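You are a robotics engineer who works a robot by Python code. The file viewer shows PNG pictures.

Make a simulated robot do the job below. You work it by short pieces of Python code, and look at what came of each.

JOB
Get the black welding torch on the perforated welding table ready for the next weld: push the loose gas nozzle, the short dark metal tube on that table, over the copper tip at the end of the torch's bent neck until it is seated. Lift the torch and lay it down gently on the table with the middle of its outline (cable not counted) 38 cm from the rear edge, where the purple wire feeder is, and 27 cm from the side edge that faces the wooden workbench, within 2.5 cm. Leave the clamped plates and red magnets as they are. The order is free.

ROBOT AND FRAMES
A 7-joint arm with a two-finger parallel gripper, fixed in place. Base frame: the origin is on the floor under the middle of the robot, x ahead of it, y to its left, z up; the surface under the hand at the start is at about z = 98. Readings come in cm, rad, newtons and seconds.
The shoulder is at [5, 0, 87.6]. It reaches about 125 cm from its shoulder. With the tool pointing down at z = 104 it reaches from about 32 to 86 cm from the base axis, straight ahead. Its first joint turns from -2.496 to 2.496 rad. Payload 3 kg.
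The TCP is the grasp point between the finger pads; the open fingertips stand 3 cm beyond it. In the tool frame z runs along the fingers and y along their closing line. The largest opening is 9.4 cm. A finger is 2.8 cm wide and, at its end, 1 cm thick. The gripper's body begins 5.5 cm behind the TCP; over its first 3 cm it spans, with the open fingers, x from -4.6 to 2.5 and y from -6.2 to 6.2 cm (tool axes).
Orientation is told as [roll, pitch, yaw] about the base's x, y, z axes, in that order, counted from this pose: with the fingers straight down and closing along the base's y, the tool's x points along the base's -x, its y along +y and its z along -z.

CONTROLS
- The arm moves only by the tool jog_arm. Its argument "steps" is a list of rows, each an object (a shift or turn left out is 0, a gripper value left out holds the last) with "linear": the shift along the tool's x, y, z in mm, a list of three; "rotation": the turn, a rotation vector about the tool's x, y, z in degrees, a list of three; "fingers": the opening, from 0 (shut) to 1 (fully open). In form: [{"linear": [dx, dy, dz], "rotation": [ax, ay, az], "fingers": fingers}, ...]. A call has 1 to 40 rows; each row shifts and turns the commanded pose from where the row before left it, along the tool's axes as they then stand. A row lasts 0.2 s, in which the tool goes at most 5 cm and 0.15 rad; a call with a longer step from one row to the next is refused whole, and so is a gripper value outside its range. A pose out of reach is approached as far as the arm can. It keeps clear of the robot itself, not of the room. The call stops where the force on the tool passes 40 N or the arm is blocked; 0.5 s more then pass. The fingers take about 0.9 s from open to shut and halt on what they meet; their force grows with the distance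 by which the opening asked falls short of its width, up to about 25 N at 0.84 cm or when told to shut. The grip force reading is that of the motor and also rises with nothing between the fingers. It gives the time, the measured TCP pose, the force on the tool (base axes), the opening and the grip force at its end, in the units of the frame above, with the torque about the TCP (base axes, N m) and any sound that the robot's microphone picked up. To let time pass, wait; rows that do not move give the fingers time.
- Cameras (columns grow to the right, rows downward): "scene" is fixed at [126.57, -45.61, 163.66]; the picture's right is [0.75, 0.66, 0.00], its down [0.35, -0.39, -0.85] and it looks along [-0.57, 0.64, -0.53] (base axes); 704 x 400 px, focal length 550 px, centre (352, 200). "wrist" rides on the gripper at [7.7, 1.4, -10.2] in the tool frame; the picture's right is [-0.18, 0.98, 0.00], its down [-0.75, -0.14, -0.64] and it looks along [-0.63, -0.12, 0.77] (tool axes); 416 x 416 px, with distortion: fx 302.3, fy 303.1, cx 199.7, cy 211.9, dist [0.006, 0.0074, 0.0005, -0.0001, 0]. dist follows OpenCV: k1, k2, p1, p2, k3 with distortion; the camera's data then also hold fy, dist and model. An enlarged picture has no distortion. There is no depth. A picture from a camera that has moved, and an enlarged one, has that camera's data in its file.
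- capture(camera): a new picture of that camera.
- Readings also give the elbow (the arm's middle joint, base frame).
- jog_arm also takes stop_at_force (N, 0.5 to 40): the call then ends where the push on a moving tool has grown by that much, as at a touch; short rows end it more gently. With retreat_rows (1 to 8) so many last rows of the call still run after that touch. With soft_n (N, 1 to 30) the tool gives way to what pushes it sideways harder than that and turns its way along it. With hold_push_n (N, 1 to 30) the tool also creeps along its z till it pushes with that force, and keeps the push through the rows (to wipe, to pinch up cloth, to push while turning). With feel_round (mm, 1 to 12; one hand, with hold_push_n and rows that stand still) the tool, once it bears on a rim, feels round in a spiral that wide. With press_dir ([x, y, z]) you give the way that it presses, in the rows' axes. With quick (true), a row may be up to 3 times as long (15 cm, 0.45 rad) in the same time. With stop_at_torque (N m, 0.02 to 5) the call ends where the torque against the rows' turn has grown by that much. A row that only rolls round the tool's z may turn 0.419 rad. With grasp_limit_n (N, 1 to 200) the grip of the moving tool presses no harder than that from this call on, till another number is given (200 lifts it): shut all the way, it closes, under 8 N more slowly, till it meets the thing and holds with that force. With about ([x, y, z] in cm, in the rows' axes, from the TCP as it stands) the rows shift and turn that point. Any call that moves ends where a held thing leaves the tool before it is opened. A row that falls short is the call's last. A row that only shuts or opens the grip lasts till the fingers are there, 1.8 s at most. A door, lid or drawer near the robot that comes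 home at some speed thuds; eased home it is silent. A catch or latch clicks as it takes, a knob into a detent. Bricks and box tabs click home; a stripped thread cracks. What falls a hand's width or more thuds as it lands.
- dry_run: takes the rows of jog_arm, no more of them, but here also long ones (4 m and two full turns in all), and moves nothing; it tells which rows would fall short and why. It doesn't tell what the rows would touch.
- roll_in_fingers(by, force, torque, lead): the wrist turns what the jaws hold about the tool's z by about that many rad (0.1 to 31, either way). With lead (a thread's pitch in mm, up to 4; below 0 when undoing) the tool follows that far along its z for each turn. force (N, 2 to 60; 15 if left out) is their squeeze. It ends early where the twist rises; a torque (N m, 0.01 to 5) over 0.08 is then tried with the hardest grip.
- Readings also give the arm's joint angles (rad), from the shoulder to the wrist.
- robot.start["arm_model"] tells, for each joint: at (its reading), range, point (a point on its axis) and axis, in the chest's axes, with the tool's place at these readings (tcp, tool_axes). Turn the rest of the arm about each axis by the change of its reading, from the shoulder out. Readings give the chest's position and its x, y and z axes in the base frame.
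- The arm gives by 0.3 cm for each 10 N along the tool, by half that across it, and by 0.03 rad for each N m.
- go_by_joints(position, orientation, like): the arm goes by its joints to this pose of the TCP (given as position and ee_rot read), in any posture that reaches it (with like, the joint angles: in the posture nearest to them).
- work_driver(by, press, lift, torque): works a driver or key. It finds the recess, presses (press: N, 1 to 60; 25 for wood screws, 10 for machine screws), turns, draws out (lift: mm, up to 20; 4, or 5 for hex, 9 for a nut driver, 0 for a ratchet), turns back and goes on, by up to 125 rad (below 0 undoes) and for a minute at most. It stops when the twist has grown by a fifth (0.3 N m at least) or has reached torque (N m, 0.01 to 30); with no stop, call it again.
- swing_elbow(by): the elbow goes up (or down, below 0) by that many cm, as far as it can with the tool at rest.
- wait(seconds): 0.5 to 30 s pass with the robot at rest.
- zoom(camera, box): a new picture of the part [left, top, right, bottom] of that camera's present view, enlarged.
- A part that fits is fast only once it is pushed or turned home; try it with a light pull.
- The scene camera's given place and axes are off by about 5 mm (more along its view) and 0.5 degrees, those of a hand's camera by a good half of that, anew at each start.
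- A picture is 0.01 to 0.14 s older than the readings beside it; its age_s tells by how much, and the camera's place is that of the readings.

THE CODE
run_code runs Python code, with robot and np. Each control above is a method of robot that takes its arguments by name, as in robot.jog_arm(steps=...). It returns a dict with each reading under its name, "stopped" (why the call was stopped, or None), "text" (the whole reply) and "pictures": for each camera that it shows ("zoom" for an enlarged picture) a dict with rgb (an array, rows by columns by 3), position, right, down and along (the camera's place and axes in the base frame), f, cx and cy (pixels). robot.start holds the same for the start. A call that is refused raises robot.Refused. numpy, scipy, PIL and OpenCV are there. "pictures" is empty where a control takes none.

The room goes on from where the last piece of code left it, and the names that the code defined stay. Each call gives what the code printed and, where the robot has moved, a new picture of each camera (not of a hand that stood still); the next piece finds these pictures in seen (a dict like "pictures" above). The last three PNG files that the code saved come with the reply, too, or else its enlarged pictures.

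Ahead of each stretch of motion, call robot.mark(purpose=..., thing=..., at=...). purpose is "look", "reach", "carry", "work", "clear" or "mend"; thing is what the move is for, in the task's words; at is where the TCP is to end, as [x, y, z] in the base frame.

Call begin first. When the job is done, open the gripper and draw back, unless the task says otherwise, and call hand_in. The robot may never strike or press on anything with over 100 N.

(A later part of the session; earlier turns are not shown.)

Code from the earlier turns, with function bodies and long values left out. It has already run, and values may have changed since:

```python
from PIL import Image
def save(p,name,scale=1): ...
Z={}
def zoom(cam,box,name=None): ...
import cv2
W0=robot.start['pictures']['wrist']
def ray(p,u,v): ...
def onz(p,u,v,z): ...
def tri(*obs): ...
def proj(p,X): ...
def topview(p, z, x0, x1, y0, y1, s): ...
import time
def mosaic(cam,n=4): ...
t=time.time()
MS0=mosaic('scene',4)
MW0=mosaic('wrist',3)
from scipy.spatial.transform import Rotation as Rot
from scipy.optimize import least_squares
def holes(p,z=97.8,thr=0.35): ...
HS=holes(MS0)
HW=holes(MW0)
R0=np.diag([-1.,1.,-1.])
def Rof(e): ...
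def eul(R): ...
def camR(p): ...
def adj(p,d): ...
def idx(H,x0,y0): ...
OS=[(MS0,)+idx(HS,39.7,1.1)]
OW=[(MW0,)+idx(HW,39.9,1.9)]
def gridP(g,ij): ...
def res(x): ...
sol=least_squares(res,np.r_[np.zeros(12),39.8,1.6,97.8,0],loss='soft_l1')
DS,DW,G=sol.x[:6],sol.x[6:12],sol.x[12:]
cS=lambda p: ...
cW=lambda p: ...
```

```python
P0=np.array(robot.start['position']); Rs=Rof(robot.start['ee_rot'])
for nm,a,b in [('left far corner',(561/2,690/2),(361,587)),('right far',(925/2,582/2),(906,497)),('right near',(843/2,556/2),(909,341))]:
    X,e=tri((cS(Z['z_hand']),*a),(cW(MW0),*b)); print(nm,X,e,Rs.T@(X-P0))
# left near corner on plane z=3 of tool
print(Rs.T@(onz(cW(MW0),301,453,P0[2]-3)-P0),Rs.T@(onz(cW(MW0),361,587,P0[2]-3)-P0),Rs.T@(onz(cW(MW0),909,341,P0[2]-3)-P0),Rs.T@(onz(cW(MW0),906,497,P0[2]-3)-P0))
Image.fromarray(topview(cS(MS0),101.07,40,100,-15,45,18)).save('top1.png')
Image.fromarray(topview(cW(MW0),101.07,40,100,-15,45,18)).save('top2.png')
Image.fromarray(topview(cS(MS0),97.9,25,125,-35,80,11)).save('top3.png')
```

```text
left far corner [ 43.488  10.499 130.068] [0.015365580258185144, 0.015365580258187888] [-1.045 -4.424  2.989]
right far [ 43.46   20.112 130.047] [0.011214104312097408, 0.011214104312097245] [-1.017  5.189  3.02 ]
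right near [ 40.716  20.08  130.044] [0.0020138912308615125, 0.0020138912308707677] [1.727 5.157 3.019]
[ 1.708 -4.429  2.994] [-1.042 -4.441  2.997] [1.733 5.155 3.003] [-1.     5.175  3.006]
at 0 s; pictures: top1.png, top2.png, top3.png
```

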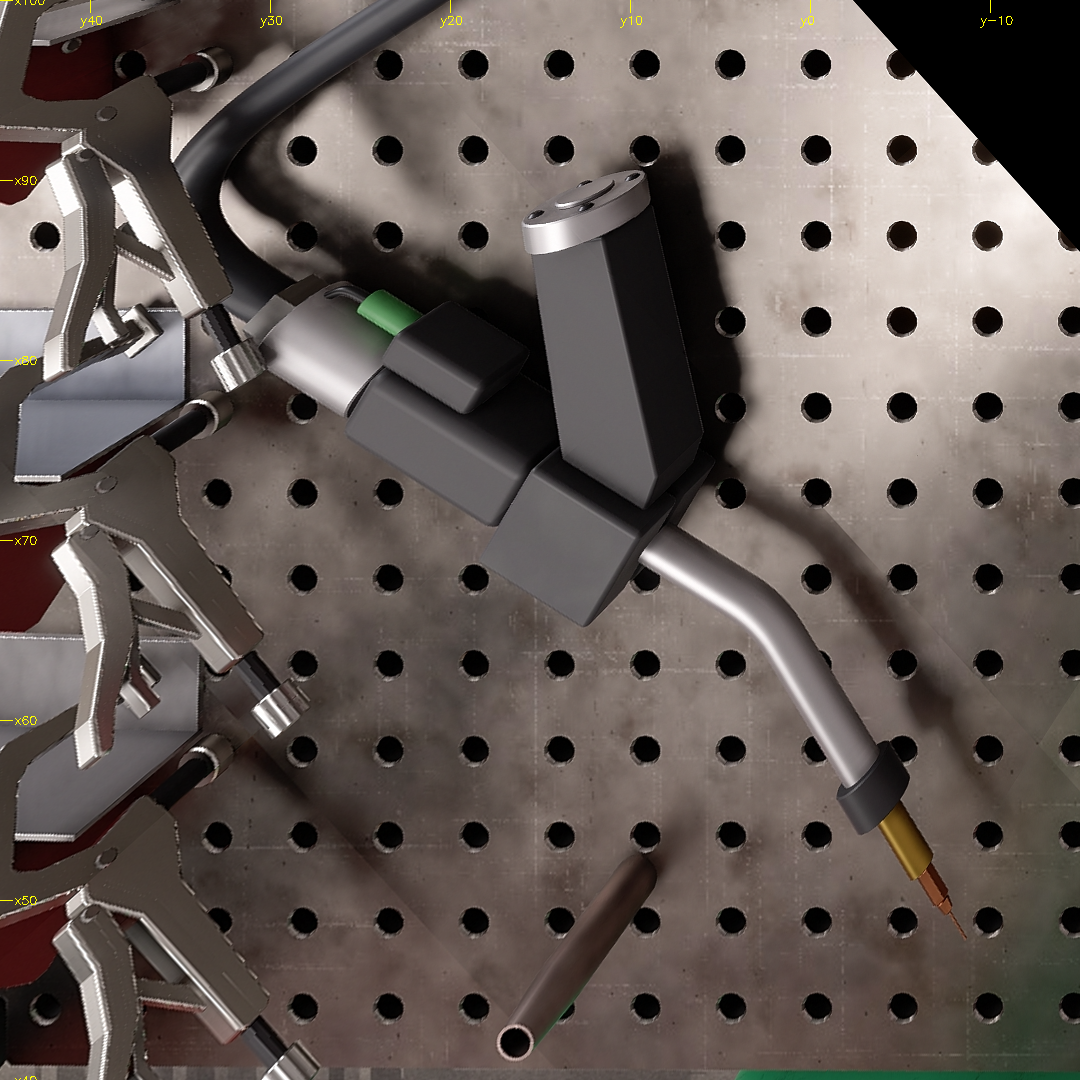

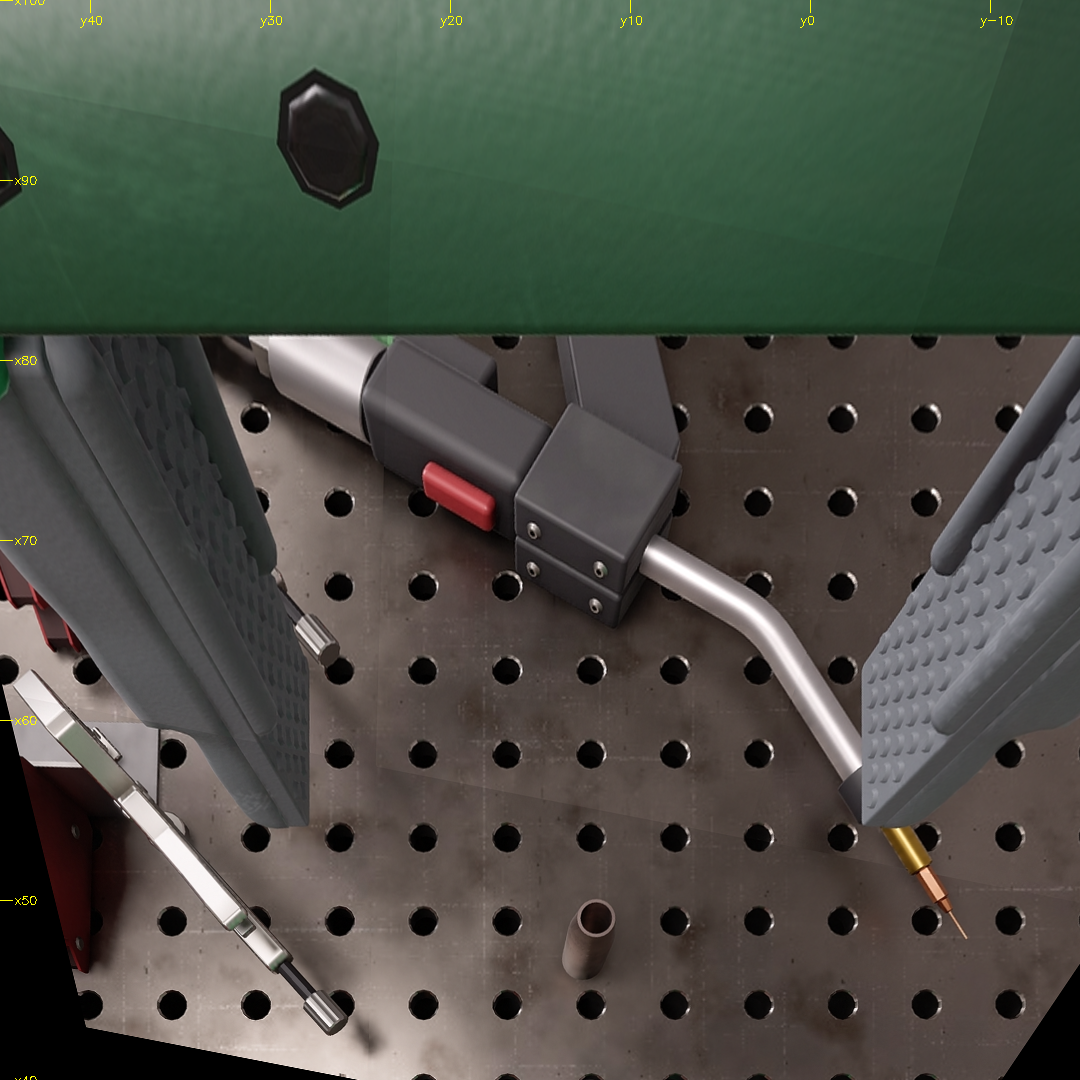

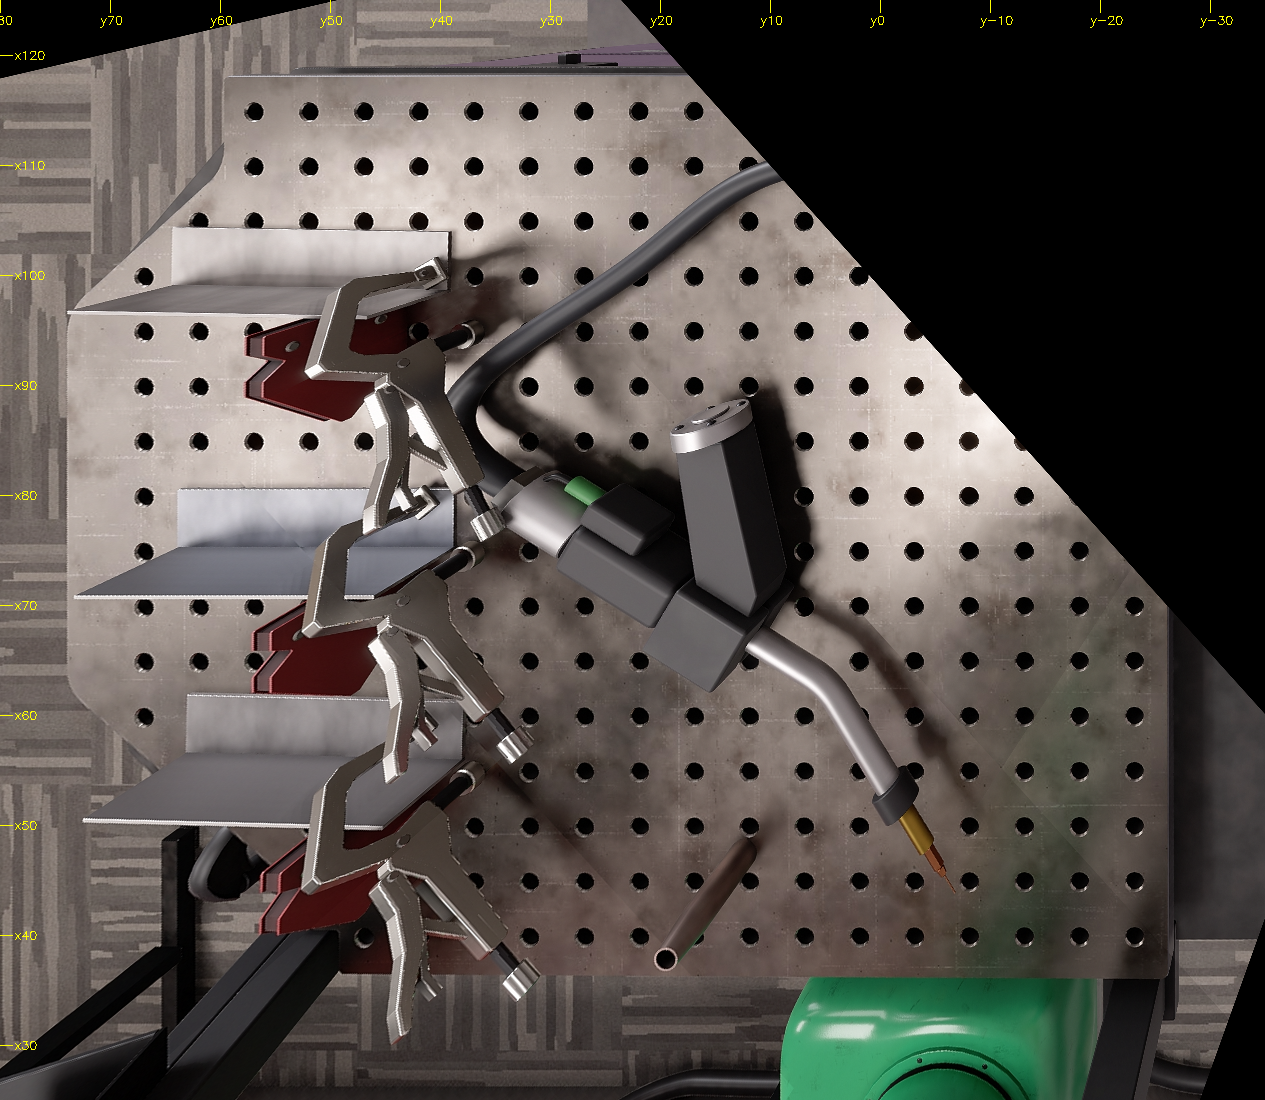

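```python
FW=np.array([(301,453),(361,587),(909,341),(906,497)],float)
FS=np.array([(561/2,690/2),(843/2,556/2),(925/2,582/2)])
def res(x):
    ds,dw,g,fp=x[:6],x[6:12],x[12:16],x[16:19]; r=[]
    for p,uv,ij in OS: r.append((proj(adj(p,ds),gridP(g,ij))-uv).ravel()/0.7)
    for k,(p,uv,ij) in enumerate(OW):
        e=x[19+6*k:25+6*k]
        r.append((proj(adj(adj(p,dw),e),gridP(g,ij))-uv).ravel()/0.7); r.append(e/np.array([.03,.03,.03,.0007,.0007,.0007]))
    T=np.array([[1,-1,1],[-1,-1,1],[1,1,1],[-1,1,1]])*fp
    X=P0+T@Rs.T
    r.append((proj(adj(MW0,dw),X)-FW).ravel()/1.5); r.append((proj(adj(Z['z_hand'],ds),X[1:])-FS).ravel()/1.5)
    r.append((fp-[1.39,4.78,3.0])/[.03,.08,.05])
    r.append(ds/np.array([.4,.4,.7,.006,.006,.006])); r.append(dw/np.array([.3,.3,.35,.0035,.0035,.0035]))
    return np.concatenate(r)
def calib():
    global DS,DW,G,FP,EW
    sol=least_squares(res,np.r_[DS,DW,G,1.39,4.78,3.0,np.zeros(6*len(OW))],loss='soft_l1',f_scale=2)
    DS,DW,G,FP,EW=sol.x[:6],sol.x[6:12],sol.x[12:16],sol.x[16:19],sol.x[19:].reshape(-1,6)
    print(DS,DW,G,FP,np.std(sol.fun)); print(EW*[1,1,1,1000,1000,1000])
Gold=G.copy()
calib()
NT=tri((cS(Z['z_noz']),345.5,122.5),(cW(Z['w_noz']),214.5,261.5))[0]
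WE=tri((cS(Z['z_tip']),20,184),(cW(Z['w_tip']),41,78))[0]
TE=tri((cS(Z['z_tip']),72,190),(cW(Z['w_tip']),89,115))[0]
print(NT,WE,TE)
# post
for uv in [(108,700),(165,668),(75,655)]: print('post foot',onz(cS(MS0),uv[0]/.6,uv[1]/.6,97.9))
for uv in [(22,447),(81,421)]:
    o,d=ray(cS(MS0),uv[0]/.6,uv[1]/.6); print('post top',o+d*(36.3-o[0])/d[0])
print('clamp knobs',tri((cS(MS0),686/.6,420/.6),(cW(MW0),893,100)),tri((cS(MS0),845/.6,492/.6),(cW(MW0),897,524)))
def frame(t,x):
    t=np.array(t,float);t/=np.linalg.norm(t); x=np.array(x,float); x=x-t*(x@t); x/=np.linalg.norm(x)
    return np.stack([x,np.cross(t,x),t],1)
def row(p0,Ra,p1,Rb,f=None):
    d={'linear':[float(v) for v in Ra.T@(p1-p0)*10],'rotation':[float(v) for v in np.degrees(Rot.from_matrix(Ra.T@Rb).as_rotvec())]}
    if f is not None: d['fingers']=float(f)
    return d
ez=np.array([0,0,1.])
def hv(deg): return np.array([np.cos(np.radians(deg)),np.sin(np.radians(deg)),0])
def Rgrasp(th,hd):
    th=np.radians(th); return frame(-ez*np.cos(th)+hv(hd)*np.sin(th),ez)
for th in (50,60,70):
    for hd in (180,150,120,90):
        Rg=Rgrasp(th,hd); pg=np.array([NT[0],NT[1],101.7])-1.5*Rg[:,2]
        r=robot.dry_run(steps=[row(P0,Rs,pg,Rg)])
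        print(th,hd,r['text'][:300].replace('\n',' | '))
a=hv(31.3)
for th in (50,60,70):
    t=np.radians(th); Ri=frame(a*np.cos(t)-ez*np.sin(t),-a); pi=WE-a*4.5-1.5*Ri[:,2]
    r=robot.dry_run(steps=[row(P0,Rs,pi,Ri)])
    print('ins',th,pi,r['text'][:300].replace('\n',' | '))
print(r.keys())
```

```text
[ 0.114  0.061 -0.307  0.001  0.003 -0.006] [-0.353  0.291  0.317 -0.002 -0.002  0.006] [40.268  1.53  97.849 -0.001] [1.374 4.802 3.   ] 0.4086996672332368
[[-0.005 -0.003  0.    -0.031 -0.048  0.033]]
[ 47.974  11.999 105.151] [ 48.211  -9.026 101.068] [ 49.761  -8.078 101.087]
post foot [ 36.287 -25.813  97.9  ]
post foot [ 35.772 -21.302  97.9  ]
post foot [ 29.053 -25.262  97.9  ]
post top [ 36.3   -25.337 119.504]
post top [ 36.3   -21.457 119.876]
clamp knobs (array([ 43.65 ,  26.027, 103.258]), [0.0680347290432214, 0.06803472904322289]) (array([ 63.32 ,  26.461, 103.36 ]), [0.0651828018778341, 0.06518280187783504])
50 180 every row is in reach
50 150 every row is in reach
50 120 every row is in reach
50 90 every row is in reach
60 180 would fall short: row 1 (row 1: joint 6 at its end (1 is at the shoulder); short by 11.0 cm and 0.367 rad; no clear posture reaches the last pose from here; it does with the tool turned by [0.087, -0.192, -0.157] rad about the base axes)
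60 150 every row is in reach
60 120 every row is in reach
60 90 every row is in reach
70 180 would fall short: row 1 (row 1: joint 6 at its end (1 is at the shoulder); short by 18.6 cm and 0.733 rad; no clear posture reaches the last pose from here; it does with the tool turned by [0.122, -0.367, -0.349] rad about the base axes)
70 150 would fall short: row 1 (row 1: joint 6 at its end (1 is at the shoulder); short by 3.4 cm and 0.14 rad; no clear posture reaches the last pose from here; it does with the tool turned by [0.07, -0.052, -0.244] rad about the base axes)
70 120 every row is in reach
70 90 every row is in reach
ins 50 [ 43.542 -11.864 102.217] would fall short: row 1 (row 1: joint 4 at its end (1 is at the shoulder); short by 6.5 cm and 0.14 rad; no clear posture reaches the last pose from here; it does with the tool turned by [-0.14, 0.227, 0.0] rad about the base axes)
ins 60 [ 43.725 -11.753 102.367] every row is in reach
ins 70 [ 43.927 -11.63  102.477] every row is in reach
dict_keys(['stopped', 'text', 'every row is in reach', 'pictures'])
at 0 s; pictures: scene, wrist
```

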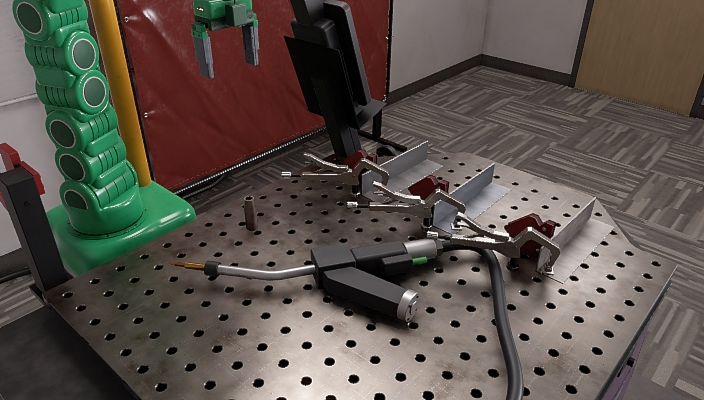

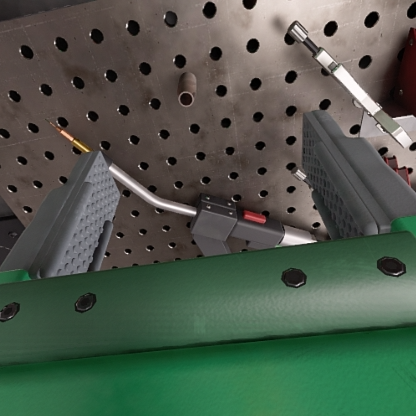

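```python
zoom('scene',[395,220,505,280],'z_rr'); save(Z['z_rr'],'z_rr.png',2)
zoom('scene',[300,235,420,305],'z_blk'); save(Z['z_blk'],'z_blk.png',2)
zoom('wrist',[180,175,270,265],'w_blk'); save(Z['w_blk'],'w_blk.png',2)
```

```text
z_rr {'position': array([126.57, -45.61, 163.66]), 'right': array([0.748, 0.664, 0.   ]), 'down': array([ 0.349, -0.393, -0.851]), 'along': array([-0.565,  0.636, -0.525]), 'f': 3516.8, 'cx': -275.2, 'cy': -120.0, 'age_s': 0.127, 'rgb': (400, 704, 3)}
z_blk {'position': array([126.57, -45.61, 163.66]), 'right': array([0.748, 0.664, 0.   ]), 'down': array([ 0.349, -0.393, -0.851]), 'along': array([-0.565,  0.636, -0.525]), 'f': 3140.0, 'cx': 306.3, 'cy': -200.0, 'age_s': 0.127, 'rgb': (400, 704, 3)}
w_blk {'position': array([ 34.61,  16.62, 143.23]), 'right': array([ 0.186,  0.983, -0.001]), 'down': array([ 0.753, -0.142,  0.642]), 'along': array([ 0.631, -0.12 , -0.767]), 'f': 1398.1, 'cx': 90.9, 'cy': 170.5, 'age_s': 0.112, 'rgb': (416, 416, 3)}
at 0 s; pictures: z_rr.png, z_blk.png, w_blk.png
```

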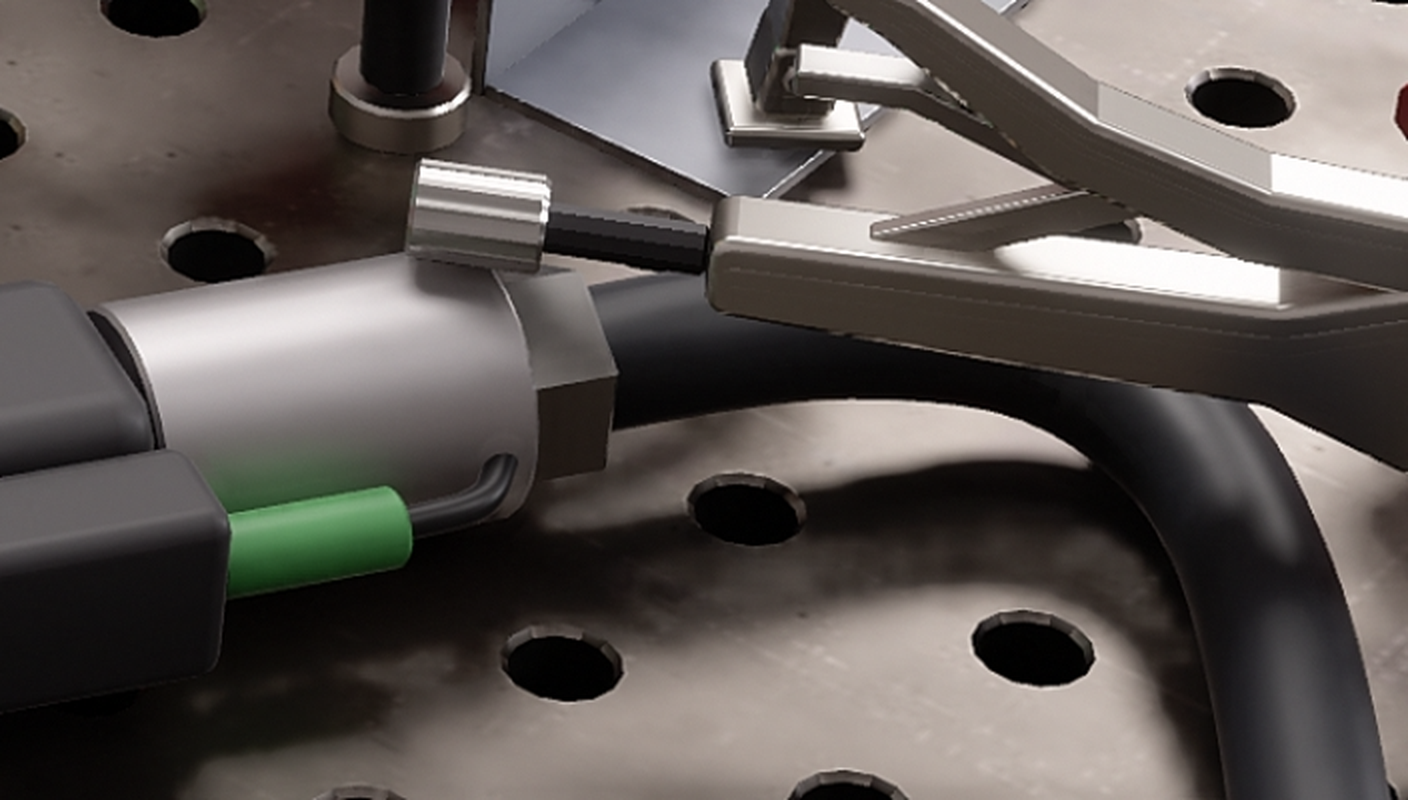

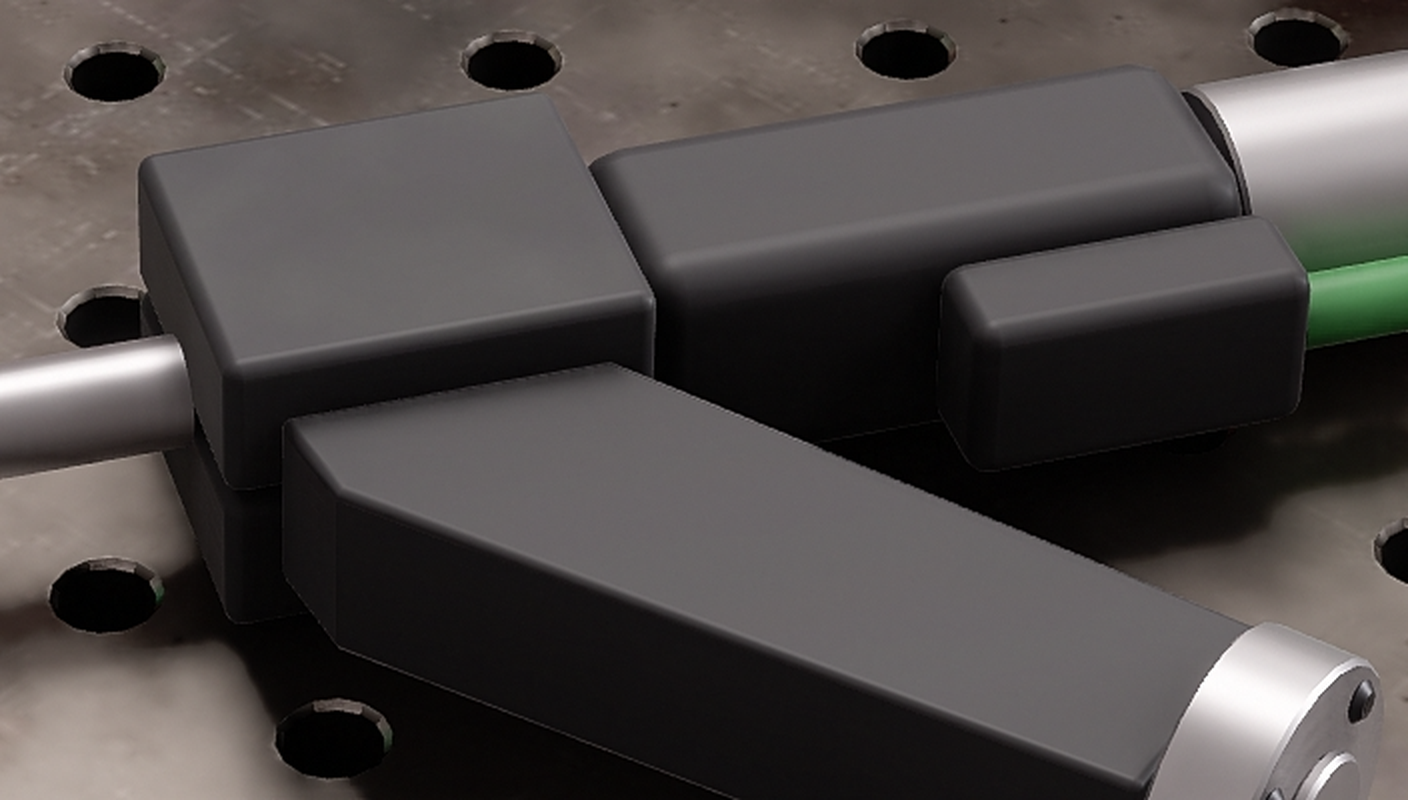

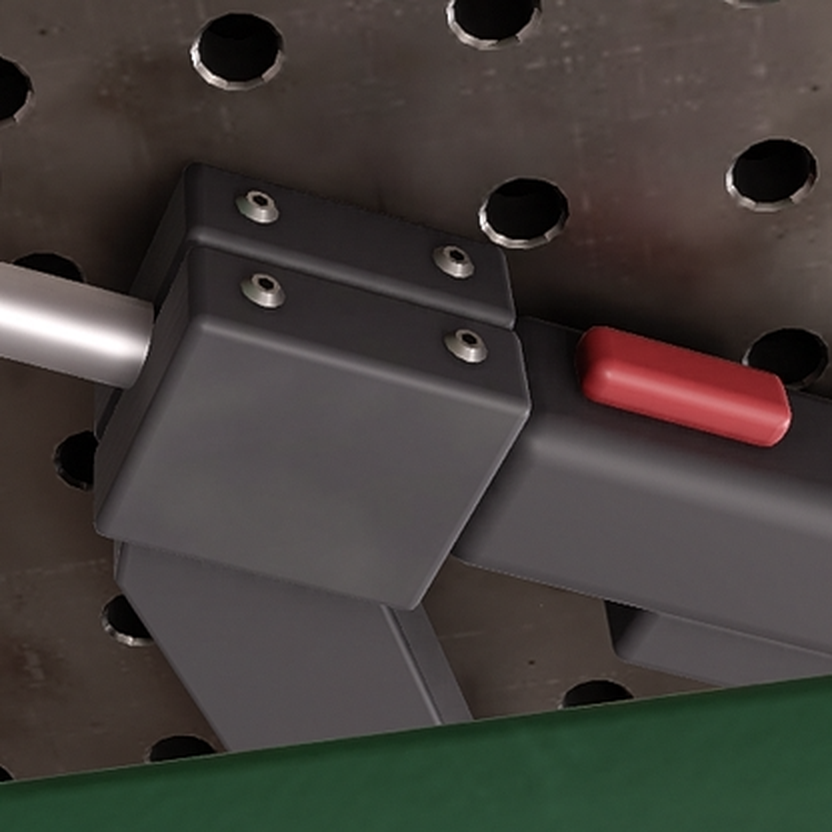

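```python
sb,wb=cS(Z['z_blk']),cW(Z['w_blk'])
BC=[]
for s_,w_ in [((146,160),(198,322)),((543,96),(526,408)),((650,298),(413,606)),((235,368),(98,531))]:
    X,e=tri((sb,s_[0]/2,s_[1]/2),(wb,w_[0]/2,w_[1]/2)); BC.append(X); print(X,e)
BC=np.array(BC)
print('housing corner',tri((sb,338/2,488/2),(wb,116/2,580/2)),tri((sb,610/2,364/2),(wb,378/2,585/2)))
for z in (102.3,):
  for uv in [(338,488),(1135,782),(610,364),(1250,626),(992,325),(1303,272),(950,272),(665,268),(1215,170)]:
    print(uv,onz(sb,uv[0]/2,uv[1]/2,z))
zb=cS(Z['z_body']); rr=cS(Z['z_rr'])
print('cap centre',onz(zb,465,311,100.6),'cap edge',onz(zb,480,275,100.6),onz(zb,445,340,100.6))
print('nut',onz(rr,600/2,355/2,100.6),onz(rr,615/2,378/2,101.3))
for z in (103,103.4,104,105): print('knob3',onz(rr,478/2,215/2,z), onz(rr,720/2,260/2,z+.3))
print('post3',onz(cS(MS0),1230/.6,642/.6,97.9),'post2',onz(cS(MS0),1022/.6,546/.6,97.9),'post1',onz(cS(MS0),851/.6,468/.6,97.9))
print('neck root',tri((sb,180/2,392/2),(wb,140/2,343/2)))
```

```text
[ 67.617  10.221 103.139] [0.011483084371425055, 0.011483084371430384]
[ 71.045  15.954 102.993] [0.0010307784670594371, 0.0010307784670605736]
[ 75.911  13.079 103.043] [0.005877227305222076, 0.00587722730520456]
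[ 72.471   7.298 103.213] [0.03569944116795141, 0.035699441167950825]
housing corner (array([ 74.804,   7.141, 102.249]), [0.020916778050416647, 0.02091677805042759]) (array([ 75.889,  12.311, 102.242]), [0.11248901632215516, 0.11248901632215216])
(338, 488) [ 74.852   7.119 102.3  ]
(1135, 782) [ 87.822  10.049 102.3  ]
(610, 364) [ 75.922  12.126 102.3  ]
(1250, 626) [ 87.026  13.863 102.3  ]
(992, 325) [ 79.729  16.886 102.3  ]
(1303, 272) [ 82.555  21.27  102.3  ]
(950, 272) [ 78.385  17.496 102.3  ]
(665, 268) [ 74.954  14.531 102.3  ]
(1215, 170) [ 79.886  22.494 102.3  ]
cap centre [ 89.465  12.456 100.6  ] cap edge [ 88.459  15.128 100.6  ] [ 89.953  10.136 100.6  ]
nut [ 83.256  30.077 100.6  ] [ 84.226  28.905 101.3  ]
knob3 [ 81.593  28.919 103.   ] [ 85.116  29.998 103.3  ]
knob3 [ 81.891  28.428 103.4  ] [ 85.392  29.497 103.7  ]
knob3 [ 82.338  27.69  104.   ] [ 85.806  28.746 104.3  ]
knob3 [ 83.082  26.462 105.   ] [ 86.496  27.493 105.3  ]
post3 [95.198 36.735 97.9  ] post2 [75.09  36.702 97.9  ] post1 [55.119 36.54  97.9  ]
neck root (array([ 69.948,   8.593, 100.636]), [0.015691581111444947, 0.01569158111144179])
at 0 s; pictures: none, as the robot has not moved
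```

```python
from scipy.interpolate import PchipInterpolator, CubicSpline
CMD={'p':P0.copy(),'R':Rof([0,0,0]),'f':1.0}
def plan(wps,vmax=3.0,wmax=0.11,n=None,start=None,ease=True):
    """wps: list of (p,R,f); smooth path from the commanded pose"""
    st=start or (CMD['p'],CMD['R'],CMD['f'])
    pts=[st]+[(np.array(w[0],float),w[1],w[2]) for w in wps]
    P=np.array([w[0] for w in pts]); F=np.array([w[2] for w in pts])
    Q=[Rot.from_matrix(w[1]).as_quat() for w in pts]
    for i in range(1,len(Q)):
        if Q[i]@Q[i-1]<0: Q[i]=-Q[i]
    Q=np.array(Q)
    d=[max(np.linalg.norm(P[i+1]-P[i])/vmax,Rot.from_matrix(pts[i][1].T@pts[i+1][1]).magnitude()/wmax,1e-3) for i in range(len(P)-1)]
    s=np.r_[0,np.cumsum(d)]
    fp,fq,ff=PchipInterpolator(s,P),PchipInterpolator(s,Q),PchipInterpolator(s,F)
    N=n or int(np.ceil(s[-1]))+(3 if ease else 0)
    while True:
        k=np.arange(N)+0.5
        w=np.minimum(1,np.minimum(k,N-k)/3) if ease else np.ones(N)
        ss=np.r_[0,np.cumsum(w)]/w.sum()*s[-1]
        poses=[(fp(t),Rot.from_quat(fq(t)).as_matrix(),float(np.clip(ff(t),0,1))) for t in ss]
        rows=[row(poses[i][0],poses[i][1],poses[i+1][0],poses[i+1][1],poses[i+1][2] if np.ptp(F)>0 else None) for i in range(N)]
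        if all(np.linalg.norm(r['linear'])<49 and np.linalg.norm(r['rotation'])<8.4 for r in rows): break
        N+=1
    return rows,poses
def show(r):
    print(r['text'])
def go(wps,vmax=3.0,wmax=0.11,n=None,ease=True,**kw):
    global LAST
    rows,poses=plan(wps,vmax,wmax,n,ease=ease)
    r=robot.jog_arm(steps=rows,**kw); LAST=r
    if r['stopped']: CMD.update(p=np.array(r['position']),R=Rof(r['ee_rot']))
    else: CMD.update(p=poses[-1][0],R=poses[-1][1],f=poses[-1][2])
    print(len(rows),'rows; aim',poses[-1][0],eul(poses[-1][1])); show(r)
    return r
Wc=cW(W0); HE_p=Rs.T@(Wc['position']-P0); HE_R=Rs.T@camR(Wc)
def wcam(p,R):
    q=dict(W0); q['position']=p+R@HE_p; q['right'],q['down'],q['along']=(R@HE_R).T; return q
def Rd(r,p,y): return Rof(np.radians([r,p,y]))
# edges
for uv in [(1623,636),(1530,800),(1440,958)]: print('rear',onz(cS(MS0),uv[0]/.6,uv[1]/.6,97.9))
for uv in [(106,713),(230,840),(345,958)]: print('side',onz(cS(MS0),uv[0]/.6,uv[1]/.6,97.9))
via=(np.array([61,12,126.]),Rd(0,-18,5),1.0)
print(proj(wcam(*via[:2]),[[81.9,28.4,103.3],[110,10,99],[115,-5,99],[118,0,110],[78,10,102],[80,-20,98],[100,-20,98]]))
hov=(np.array([78.4,10.3,109.]),Rd(0,0,10.8),0.68)
print(proj(wcam(*hov[:2]),[[81.9,28.4,103.3],[78,10,102],[89,12,102],[80,17,102]]))
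seq=[via,hov,(np.array([78.4,10.3,101.6]),Rd(0,0,10.8),0.68),(np.array([82,7.5,108]),Rd(0,0,36),0.68),(np.array([84,6.4,107]),Rd(0,0,42),0.68),(np.array([84,6.4,101.6]),Rd(0,0,42),0.68),(np.array([84,6.4,109]),Rd(0,0,42),0.68)]
rows=[];c=(CMD['p'],CMD['R'])
for w in seq: rows.append(row(c[0],c[1],w[0],w[1])); c=w
print(robot.dry_run(steps=rows)['text'])
```

```text
rear [118.348  58.708  97.9  ]
rear [118.792  34.821  97.9  ]
rear [119.093  17.583  97.9  ]
side [ 37.636 -26.529  97.9  ]
side [ 56.217 -26.411  97.9  ]
side [ 70.231 -26.331  97.9  ]
[[324.163 135.235]
 [205.184 223.205]
 [145.427 239.637]
 [168.239 286.012]
 [187.255 122.318]
 [-12.229 137.444]
 [ 55.331 209.458]]
[[490.628 183.993]
 [197.187 117.709]
 [222.878 247.496]
 [308.987 147.997]]
every row is in reach
at 0 s; pictures: scene, wrist
```

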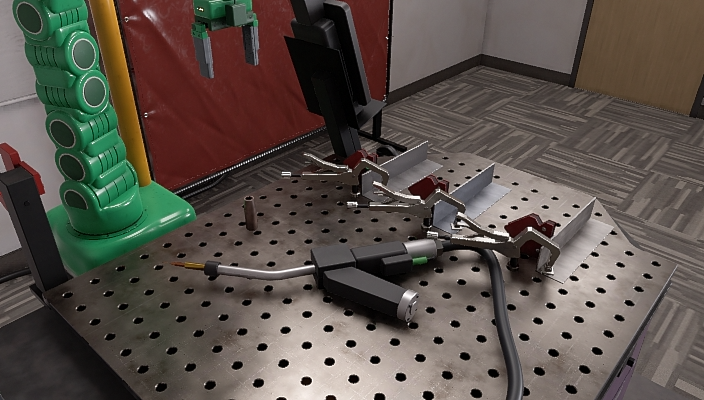

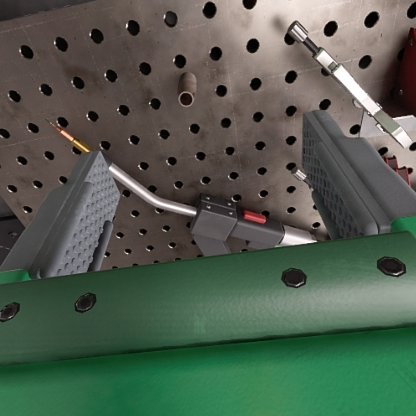

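```python
via=(np.array([60,15,126.]),Rd(0,-17,10.8),1.0)
print(proj(wcam(*via[:2]),[[81.9,28.4,103.3],[110,10,99],[115,-5,99],[78,10,102],[80,-20,98],[100,-20,98]]))
for y in (15,16,17):
  for yaw in (10.8,14):
    print(y,yaw,proj(wcam(np.array([58,y,127.]),Rd(0,-17,yaw)),[[81.9,28.4,103.3],[115,-5,99]]).ravel())
```

```text
[[283.586 155.001]
 [170.901 231.445]
 [109.91  244.781]
 [153.034 132.69 ]
 [-56.162 131.101]
 [ 15.52  209.341]]
15 10.8 [279.108 159.484 112.31  244.874]
15 14 [269.368 163.042  98.088 243.249]
16 10.8 [272.601 159.745 108.229 245.076]
16 14 [263.007 163.053  93.876 243.348]
17 10.8 [266.085 160.006 104.143 245.279]
17 14 [256.625 163.063  89.654 243.447]
at 0 s; pictures: none, as the robot has not moved
```

```python
robot.mark(purpose='reach',thing='welding torch',at=[78.4,10.3,101.6])
via=(np.array([58.5,13.5,126.5]),Rd(0,-17,9),1.0)
r=go([via],vmax=3.5)
MW1=mosaic('wrist',3); save(MW1,'MW1.png')
```

```text
8 rows; aim [ 58.5  13.5 126.5] [ 0.    -0.297  0.157]
time: 2.6
position: [58.53, 13.47, 126.39]
ee_rot: [0.002, -0.298, 0.16]
contact_force: [0.3, -0.2, 0.3]
wrist_torque: [0.0, -0.01, 0.03]
opening: 9.43
gripper_force: 0.0
joint angles: [-0.33, 0.04, 0.045, 0.346, -0.134, 0.447, 0.157]
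elbow: [25.99, 4.41, 152.81]
joints allow a turn about the tool's z of: [3.316, -3.491]
chest position: [0.06, -0.07, 96.37]
chest axes: [[1.0, -0.0004, -0.0001], [0.0004, 1.0, 0.0], [0.0001, 0.0, 1.0]]
at 3 s; pictures: scene, wrist, MW1.png
```

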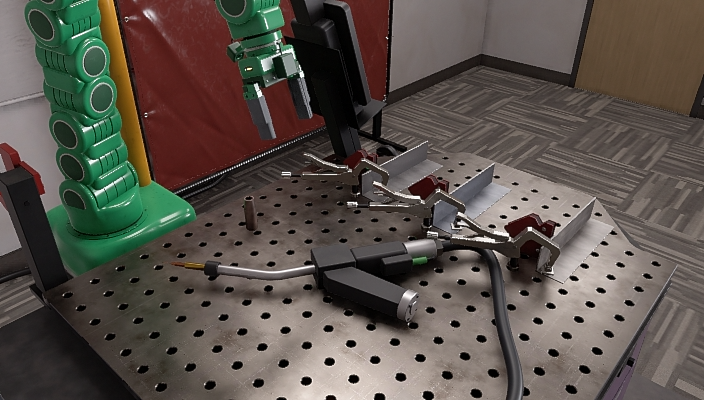

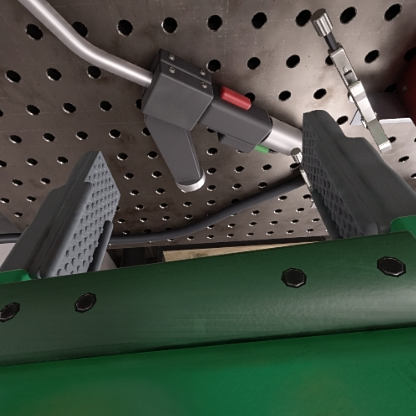

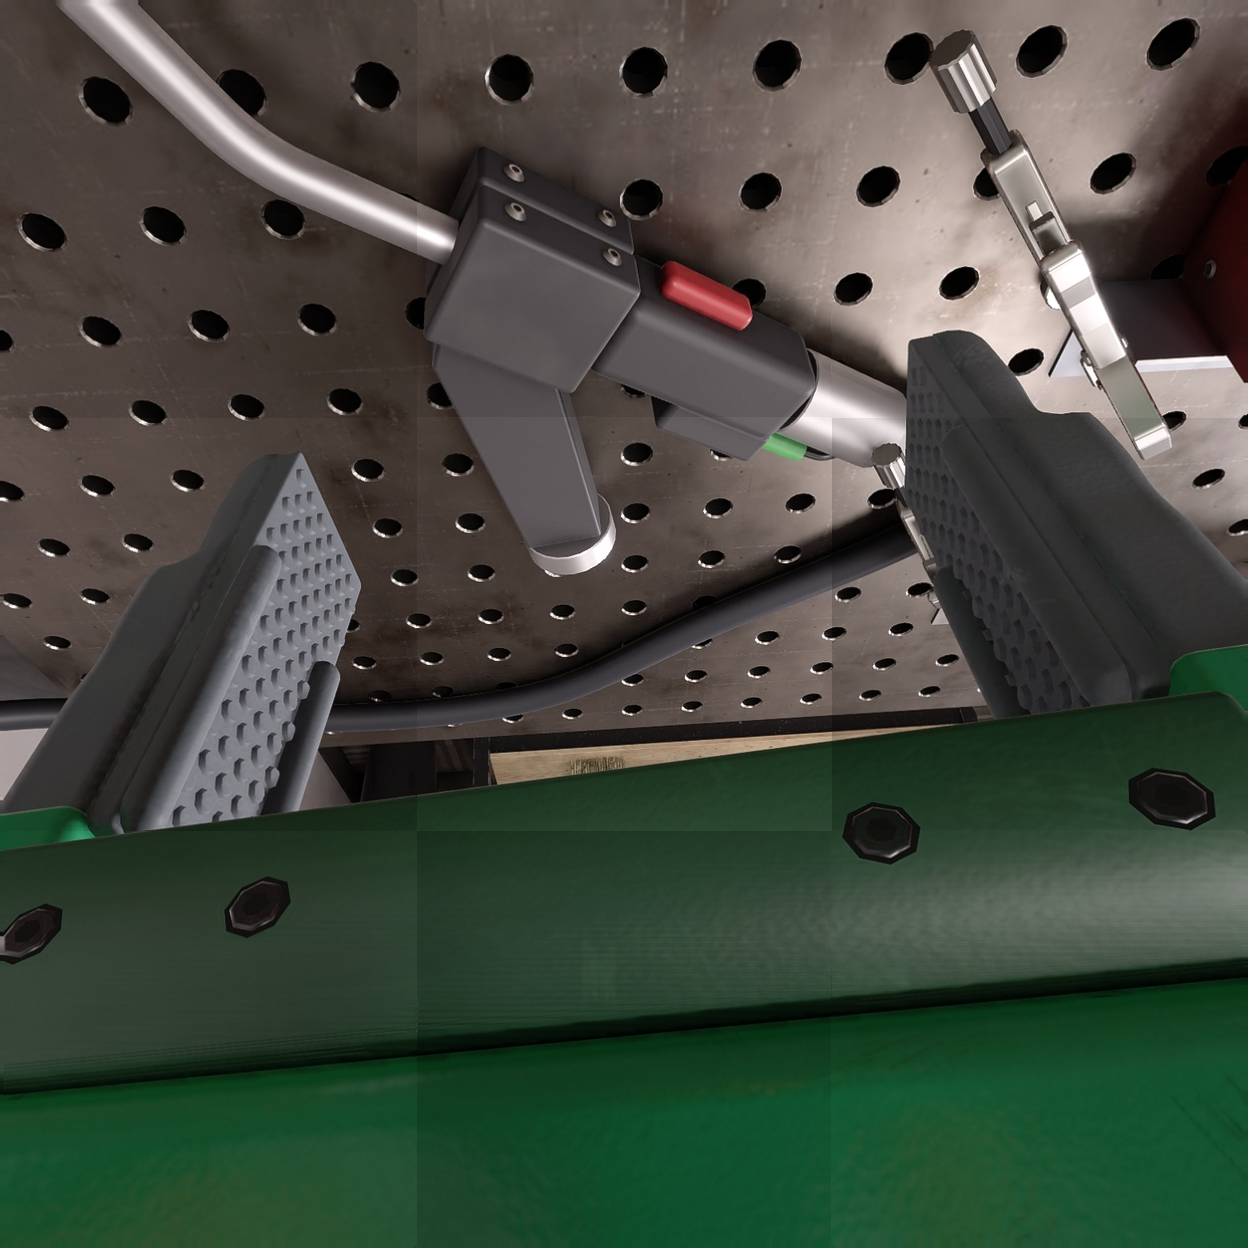

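```python
H=holes(cW(MW1),G[2]); print(len(H))
OW.append((MW1,)+idx(H,G[0],G[1])); calib()
zoom('wrist',[90,190,230,330],'w_far'); save(Z['w_far'],'w_far.png',2)
zoom('wrist',[0,205,70,275],'w_l2'); save(Z['w_l2'],'w_l2.png',2)
zoom('scene',[590,300,704,400],'z_purple'); save(Z['z_purple'],'z_purple.png',1.5)
print('knob3',tri((cS(Z['z_rr']),412/2,207/2),(cW(MW1),886,455)))
print('knob2',tri((cS(MS0),845/.6,492/.6),(cW(MW1),965,72)))
```

```text
29
[ 0.124  0.037 -0.336  0.001  0.003 -0.006] [-0.354  0.327  0.247 -0.001 -0.002  0.006] [40.288  1.534 97.885 -0.001] [1.378 4.818 2.976] 0.45296381240577654
[[-0.003  0.006  0.049 -0.604  0.077 -0.252]
 [-0.001 -0.002 -0.051  0.534 -0.138  0.337]]
w_far {'position': array([ 48.  ,  13.44, 133.84]), 'right': array([0.018, 0.998, 0.054]), 'down': array([ 0.546, -0.055,  0.836]), 'along': array([ 0.838,  0.015, -0.546]), 'f': 899.0, 'cx': 325.9, 'cy': 65.6, 'age_s': 0.119, 'rgb': (416, 416, 3)}
w_l2 {'position': array([ 48.  ,  13.44, 133.84]), 'right': array([0.018, 0.998, 0.054]), 'down': array([ 0.546, -0.055,  0.836]), 'along': array([ 0.838,  0.015, -0.546]), 'f': 1804.5, 'cx': 1187.4, 'cy': 41.2, 'age_s': 0.119, 'rgb': (416, 416, 3)}
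z_purple {'position': array([126.57, -45.61, 163.66]), 'right': array([0.748, 0.664, 0.   ]), 'down': array([ 0.349, -0.393, -0.851]), 'along': array([-0.565,  0.636, -0.525]), 'f': 2198.0, 'cx': -704.0, 'cy': -400.0, 'age_s': 0.133, 'rgb': (400, 704, 3)}
knob3 (array([ 80.949,  28.147, 103.284]), [0.014785197757695554, 0.014785197757685433])
knob2 (array([ 63.314,  26.414, 103.363]), [0.0005011150053078215, 0.0005011150053156535])
at 3 s; pictures: w_far.png, w_l2.png, z_purple.png
```

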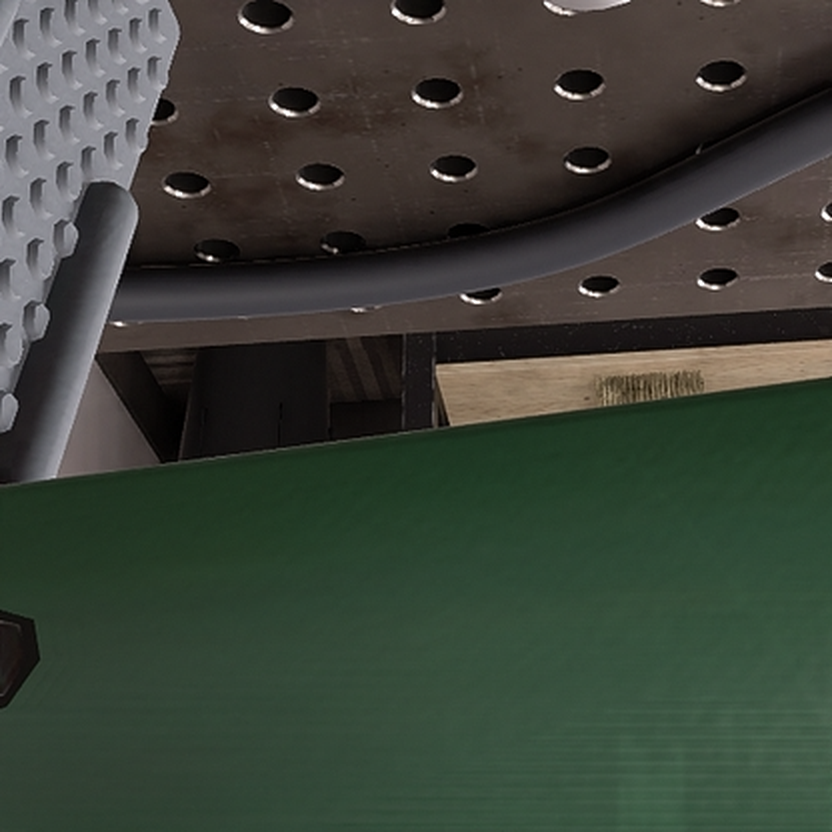

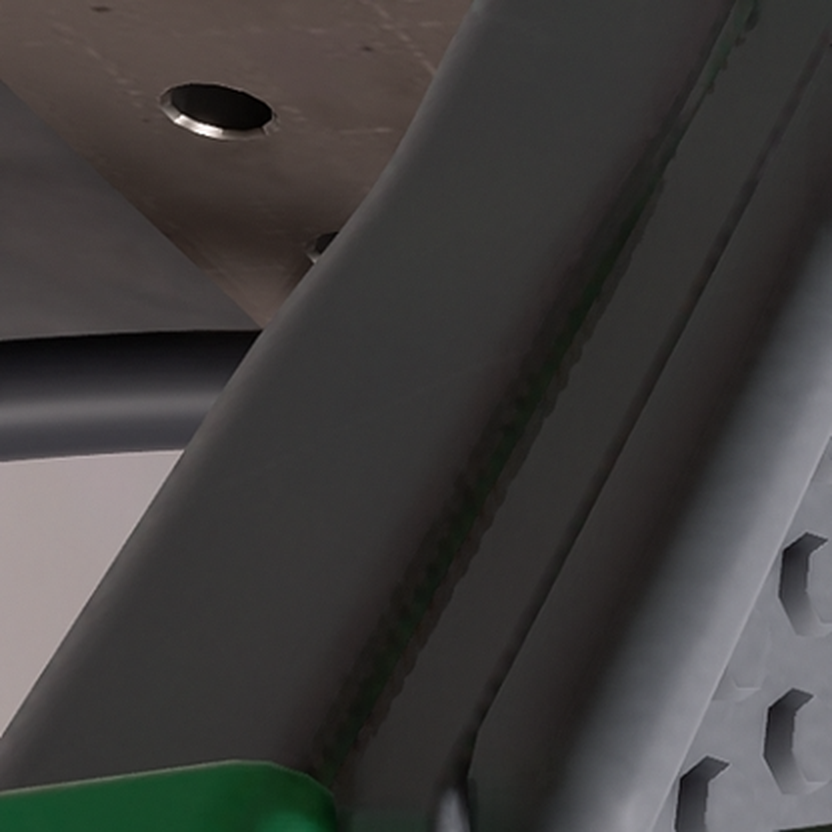

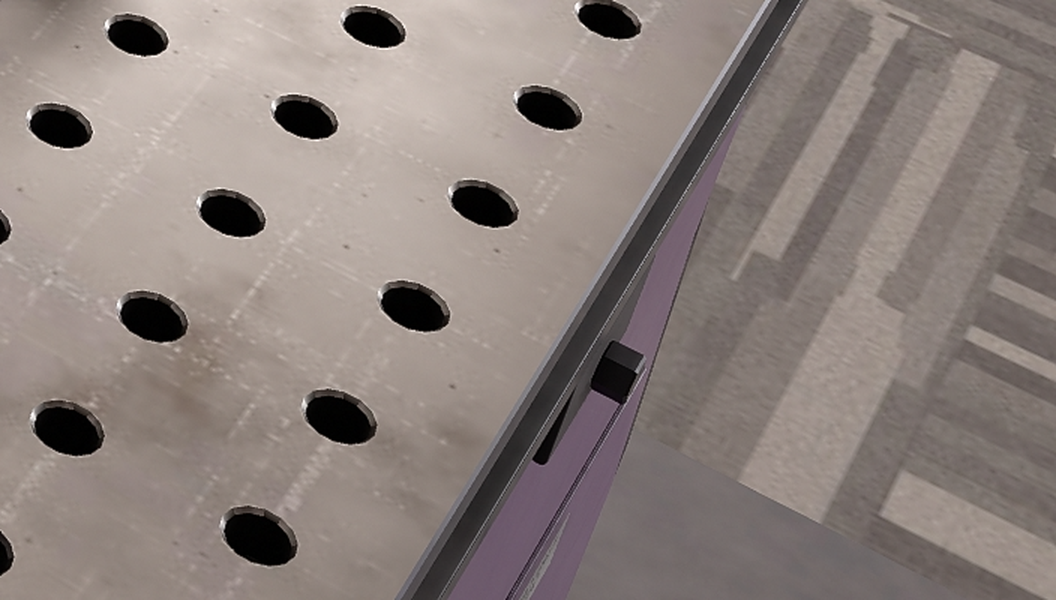

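```python
wf=cW(Z['w_far'])
print('wall base',onz(wf,135/2,352/2,0),onz(wf,178/2,430/2,0))
for z in (20,30,85,90): print('wood',z,onz(cW(MW1),492,755,z),onz(cW(MW1),960,725,z))
print('cable',onz(cW(MW1),5,715,99),onz(cW(MW1),340,720,99),onz(cW(MW1),560,688,99),onz(cW(MW1),700,628,99),onz(cW(MW1),900,540,99))
zp=cS(Z['z_purple']); print('+x edge',onz(zp,397/1.5,599/1.5,97.95),onz(zp,765/1.5,0,97.95),onz(wf,100/2,352/2,97.95),onz(wf,830/2,308/2,97.95))
wl=cW(Z['w_l2']); print('-y edge',onz(wl,0,77/2,97.95),onz(wl,260/2,325/2,97.95))
def reach(p,R,pre=None):
    rows=[];c=(CMD['p'],CMD['R'])
    for w in (pre or [])+[(np.array(p,float),R)]: rows.append(row(c[0],c[1],w[0],w[1])); c=w
    r=robot.dry_run(steps=rows); return r['text']
for z in (102.5,107):
  for tilt in (0,15,25,35,45):
    print(z,tilt,reach([108,10.3,z],Rd(0,-tilt,10.8))[:130])
```

```text
wall base [310.174 -68.907   0.   ] [341.225 -69.5     0.   ]
wood 20 [282.007 -16.002  20.   ] [281.825 117.821  20.   ]
wood 30 [261.506 -13.451  30.   ] [261.34 108.63  30.  ]
wood 85 [148.75    0.581  85.   ] [148.672  58.074  85.   ]
wood 90 [138.499   1.857  90.   ] [138.429  53.478  90.   ]
cable [107.96  -31.133  99.   ] [112.024  -6.967  99.   ] [109.127  10.73   99.   ] [101.9    21.053  99.   ] [93.236 33.037 99.   ]
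+x edge [118.531  16.888  97.95 ] [118.498  45.405  97.95 ] [118.542 -10.428  97.95 ] [118.747  21.412  97.95 ]
-y edge [ 98.951 -26.507  97.95 ] [107.596 -26.518  97.95 ]
102.5 0 would fall short: row 1 (row 1: joint 6 at its end (1 is at the shoulder); short by 23.5 cm and 0.122 rad; no clear posture reache
102.5 15 would fall short: row 1 (row 1: the arm can't take that pose from this posture; short by 17.2 cm and 0.017 rad; no clear posture r
102.5 25 would fall short: row 1 (row 1: the arm can't take that pose from this posture; short by 12.4 cm and 0.017 rad; no clear posture r
102.5 35 would fall short: row 1 (row 1: the arm can't take that pose from this posture; short by 6.9 cm and 0.052 rad; no clear posture re
102.5 45 would fall short: row 1 (row 1: the arm can't take that pose from this posture; short by 0.9 cm and 0.0 rad; no clear posture reac
107 0 would fall short: row 1 (row 1: joint 6 at its end (1 is at the shoulder); short by 24.2 cm and 0.14 rad; no clear posture reaches
107 15 would fall short: row 1 (row 1: the arm can't take that pose from this posture; short by 18.6 cm and 0.017 rad; no clear posture r
107 25 would fall short: row 1 (row 1: the arm can't take that pose from this posture; short by 13.9 cm and 0.035 rad; no clear posture r
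107 35 would fall short: row 1 (row 1: the arm can't take that pose from this posture; short by 8.5 cm and 0.052 rad; no clear posture re
107 45 would fall short: row 1 (row 1: the arm can't take that pose from this posture; short by 2.7 cm and 0.017 rad; no clear posture re
at 3 s; pictures: scene, wrist
```

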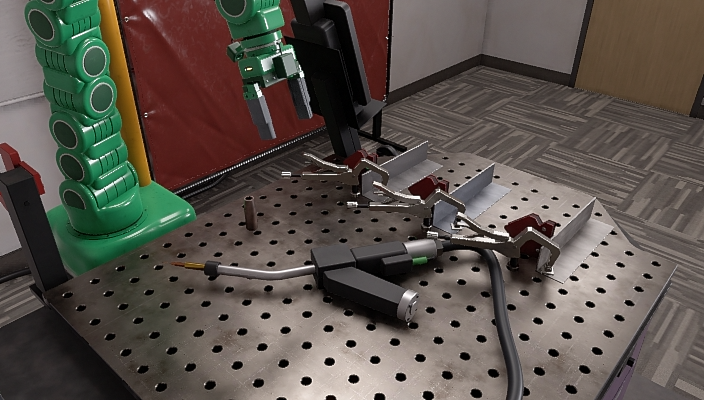

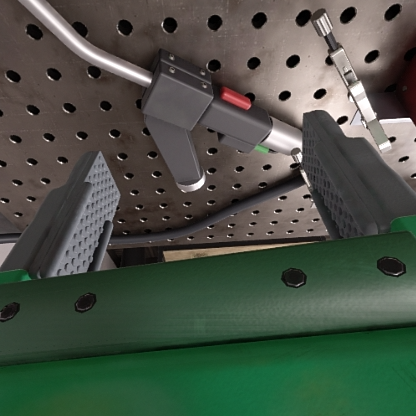

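```python
p=zoom('scene',[190,0,330,150],'z_hand1')
im=np.ascontiguousarray(cv2.resize(p['rgb'],None,fx=2.5,fy=2.5,interpolation=cv2.INTER_CUBIC))
Pn=np.array(LAST['position']);Rn=Rof(LAST['ee_rot'])
for T in [[7.7,1.4,-10.2],[0,0,0],[0,0,-13.5],[0,0,-19.5]]:
    u=proj(cS(p),Pn+Rn@np.array(T))[0]*2.5; cv2.circle(im,(int(u[0]),int(u[1])),5,(255,255,0),2)
Image.fromarray(im).save('z_hand1.png')
```

```text
z_hand1 {'position': array([126.57, -45.61, 163.66]), 'right': array([0.748, 0.664, 0.   ]), 'down': array([ 0.349, -0.393, -0.851]), 'along': array([-0.565,  0.636, -0.525]), 'f': 1465.3, 'cx': 597.3, 'cy': 533.3, 'age_s': 0.133, 'rgb': (400, 704, 3)}
at 3 s; pictures: z_hand1.png
```

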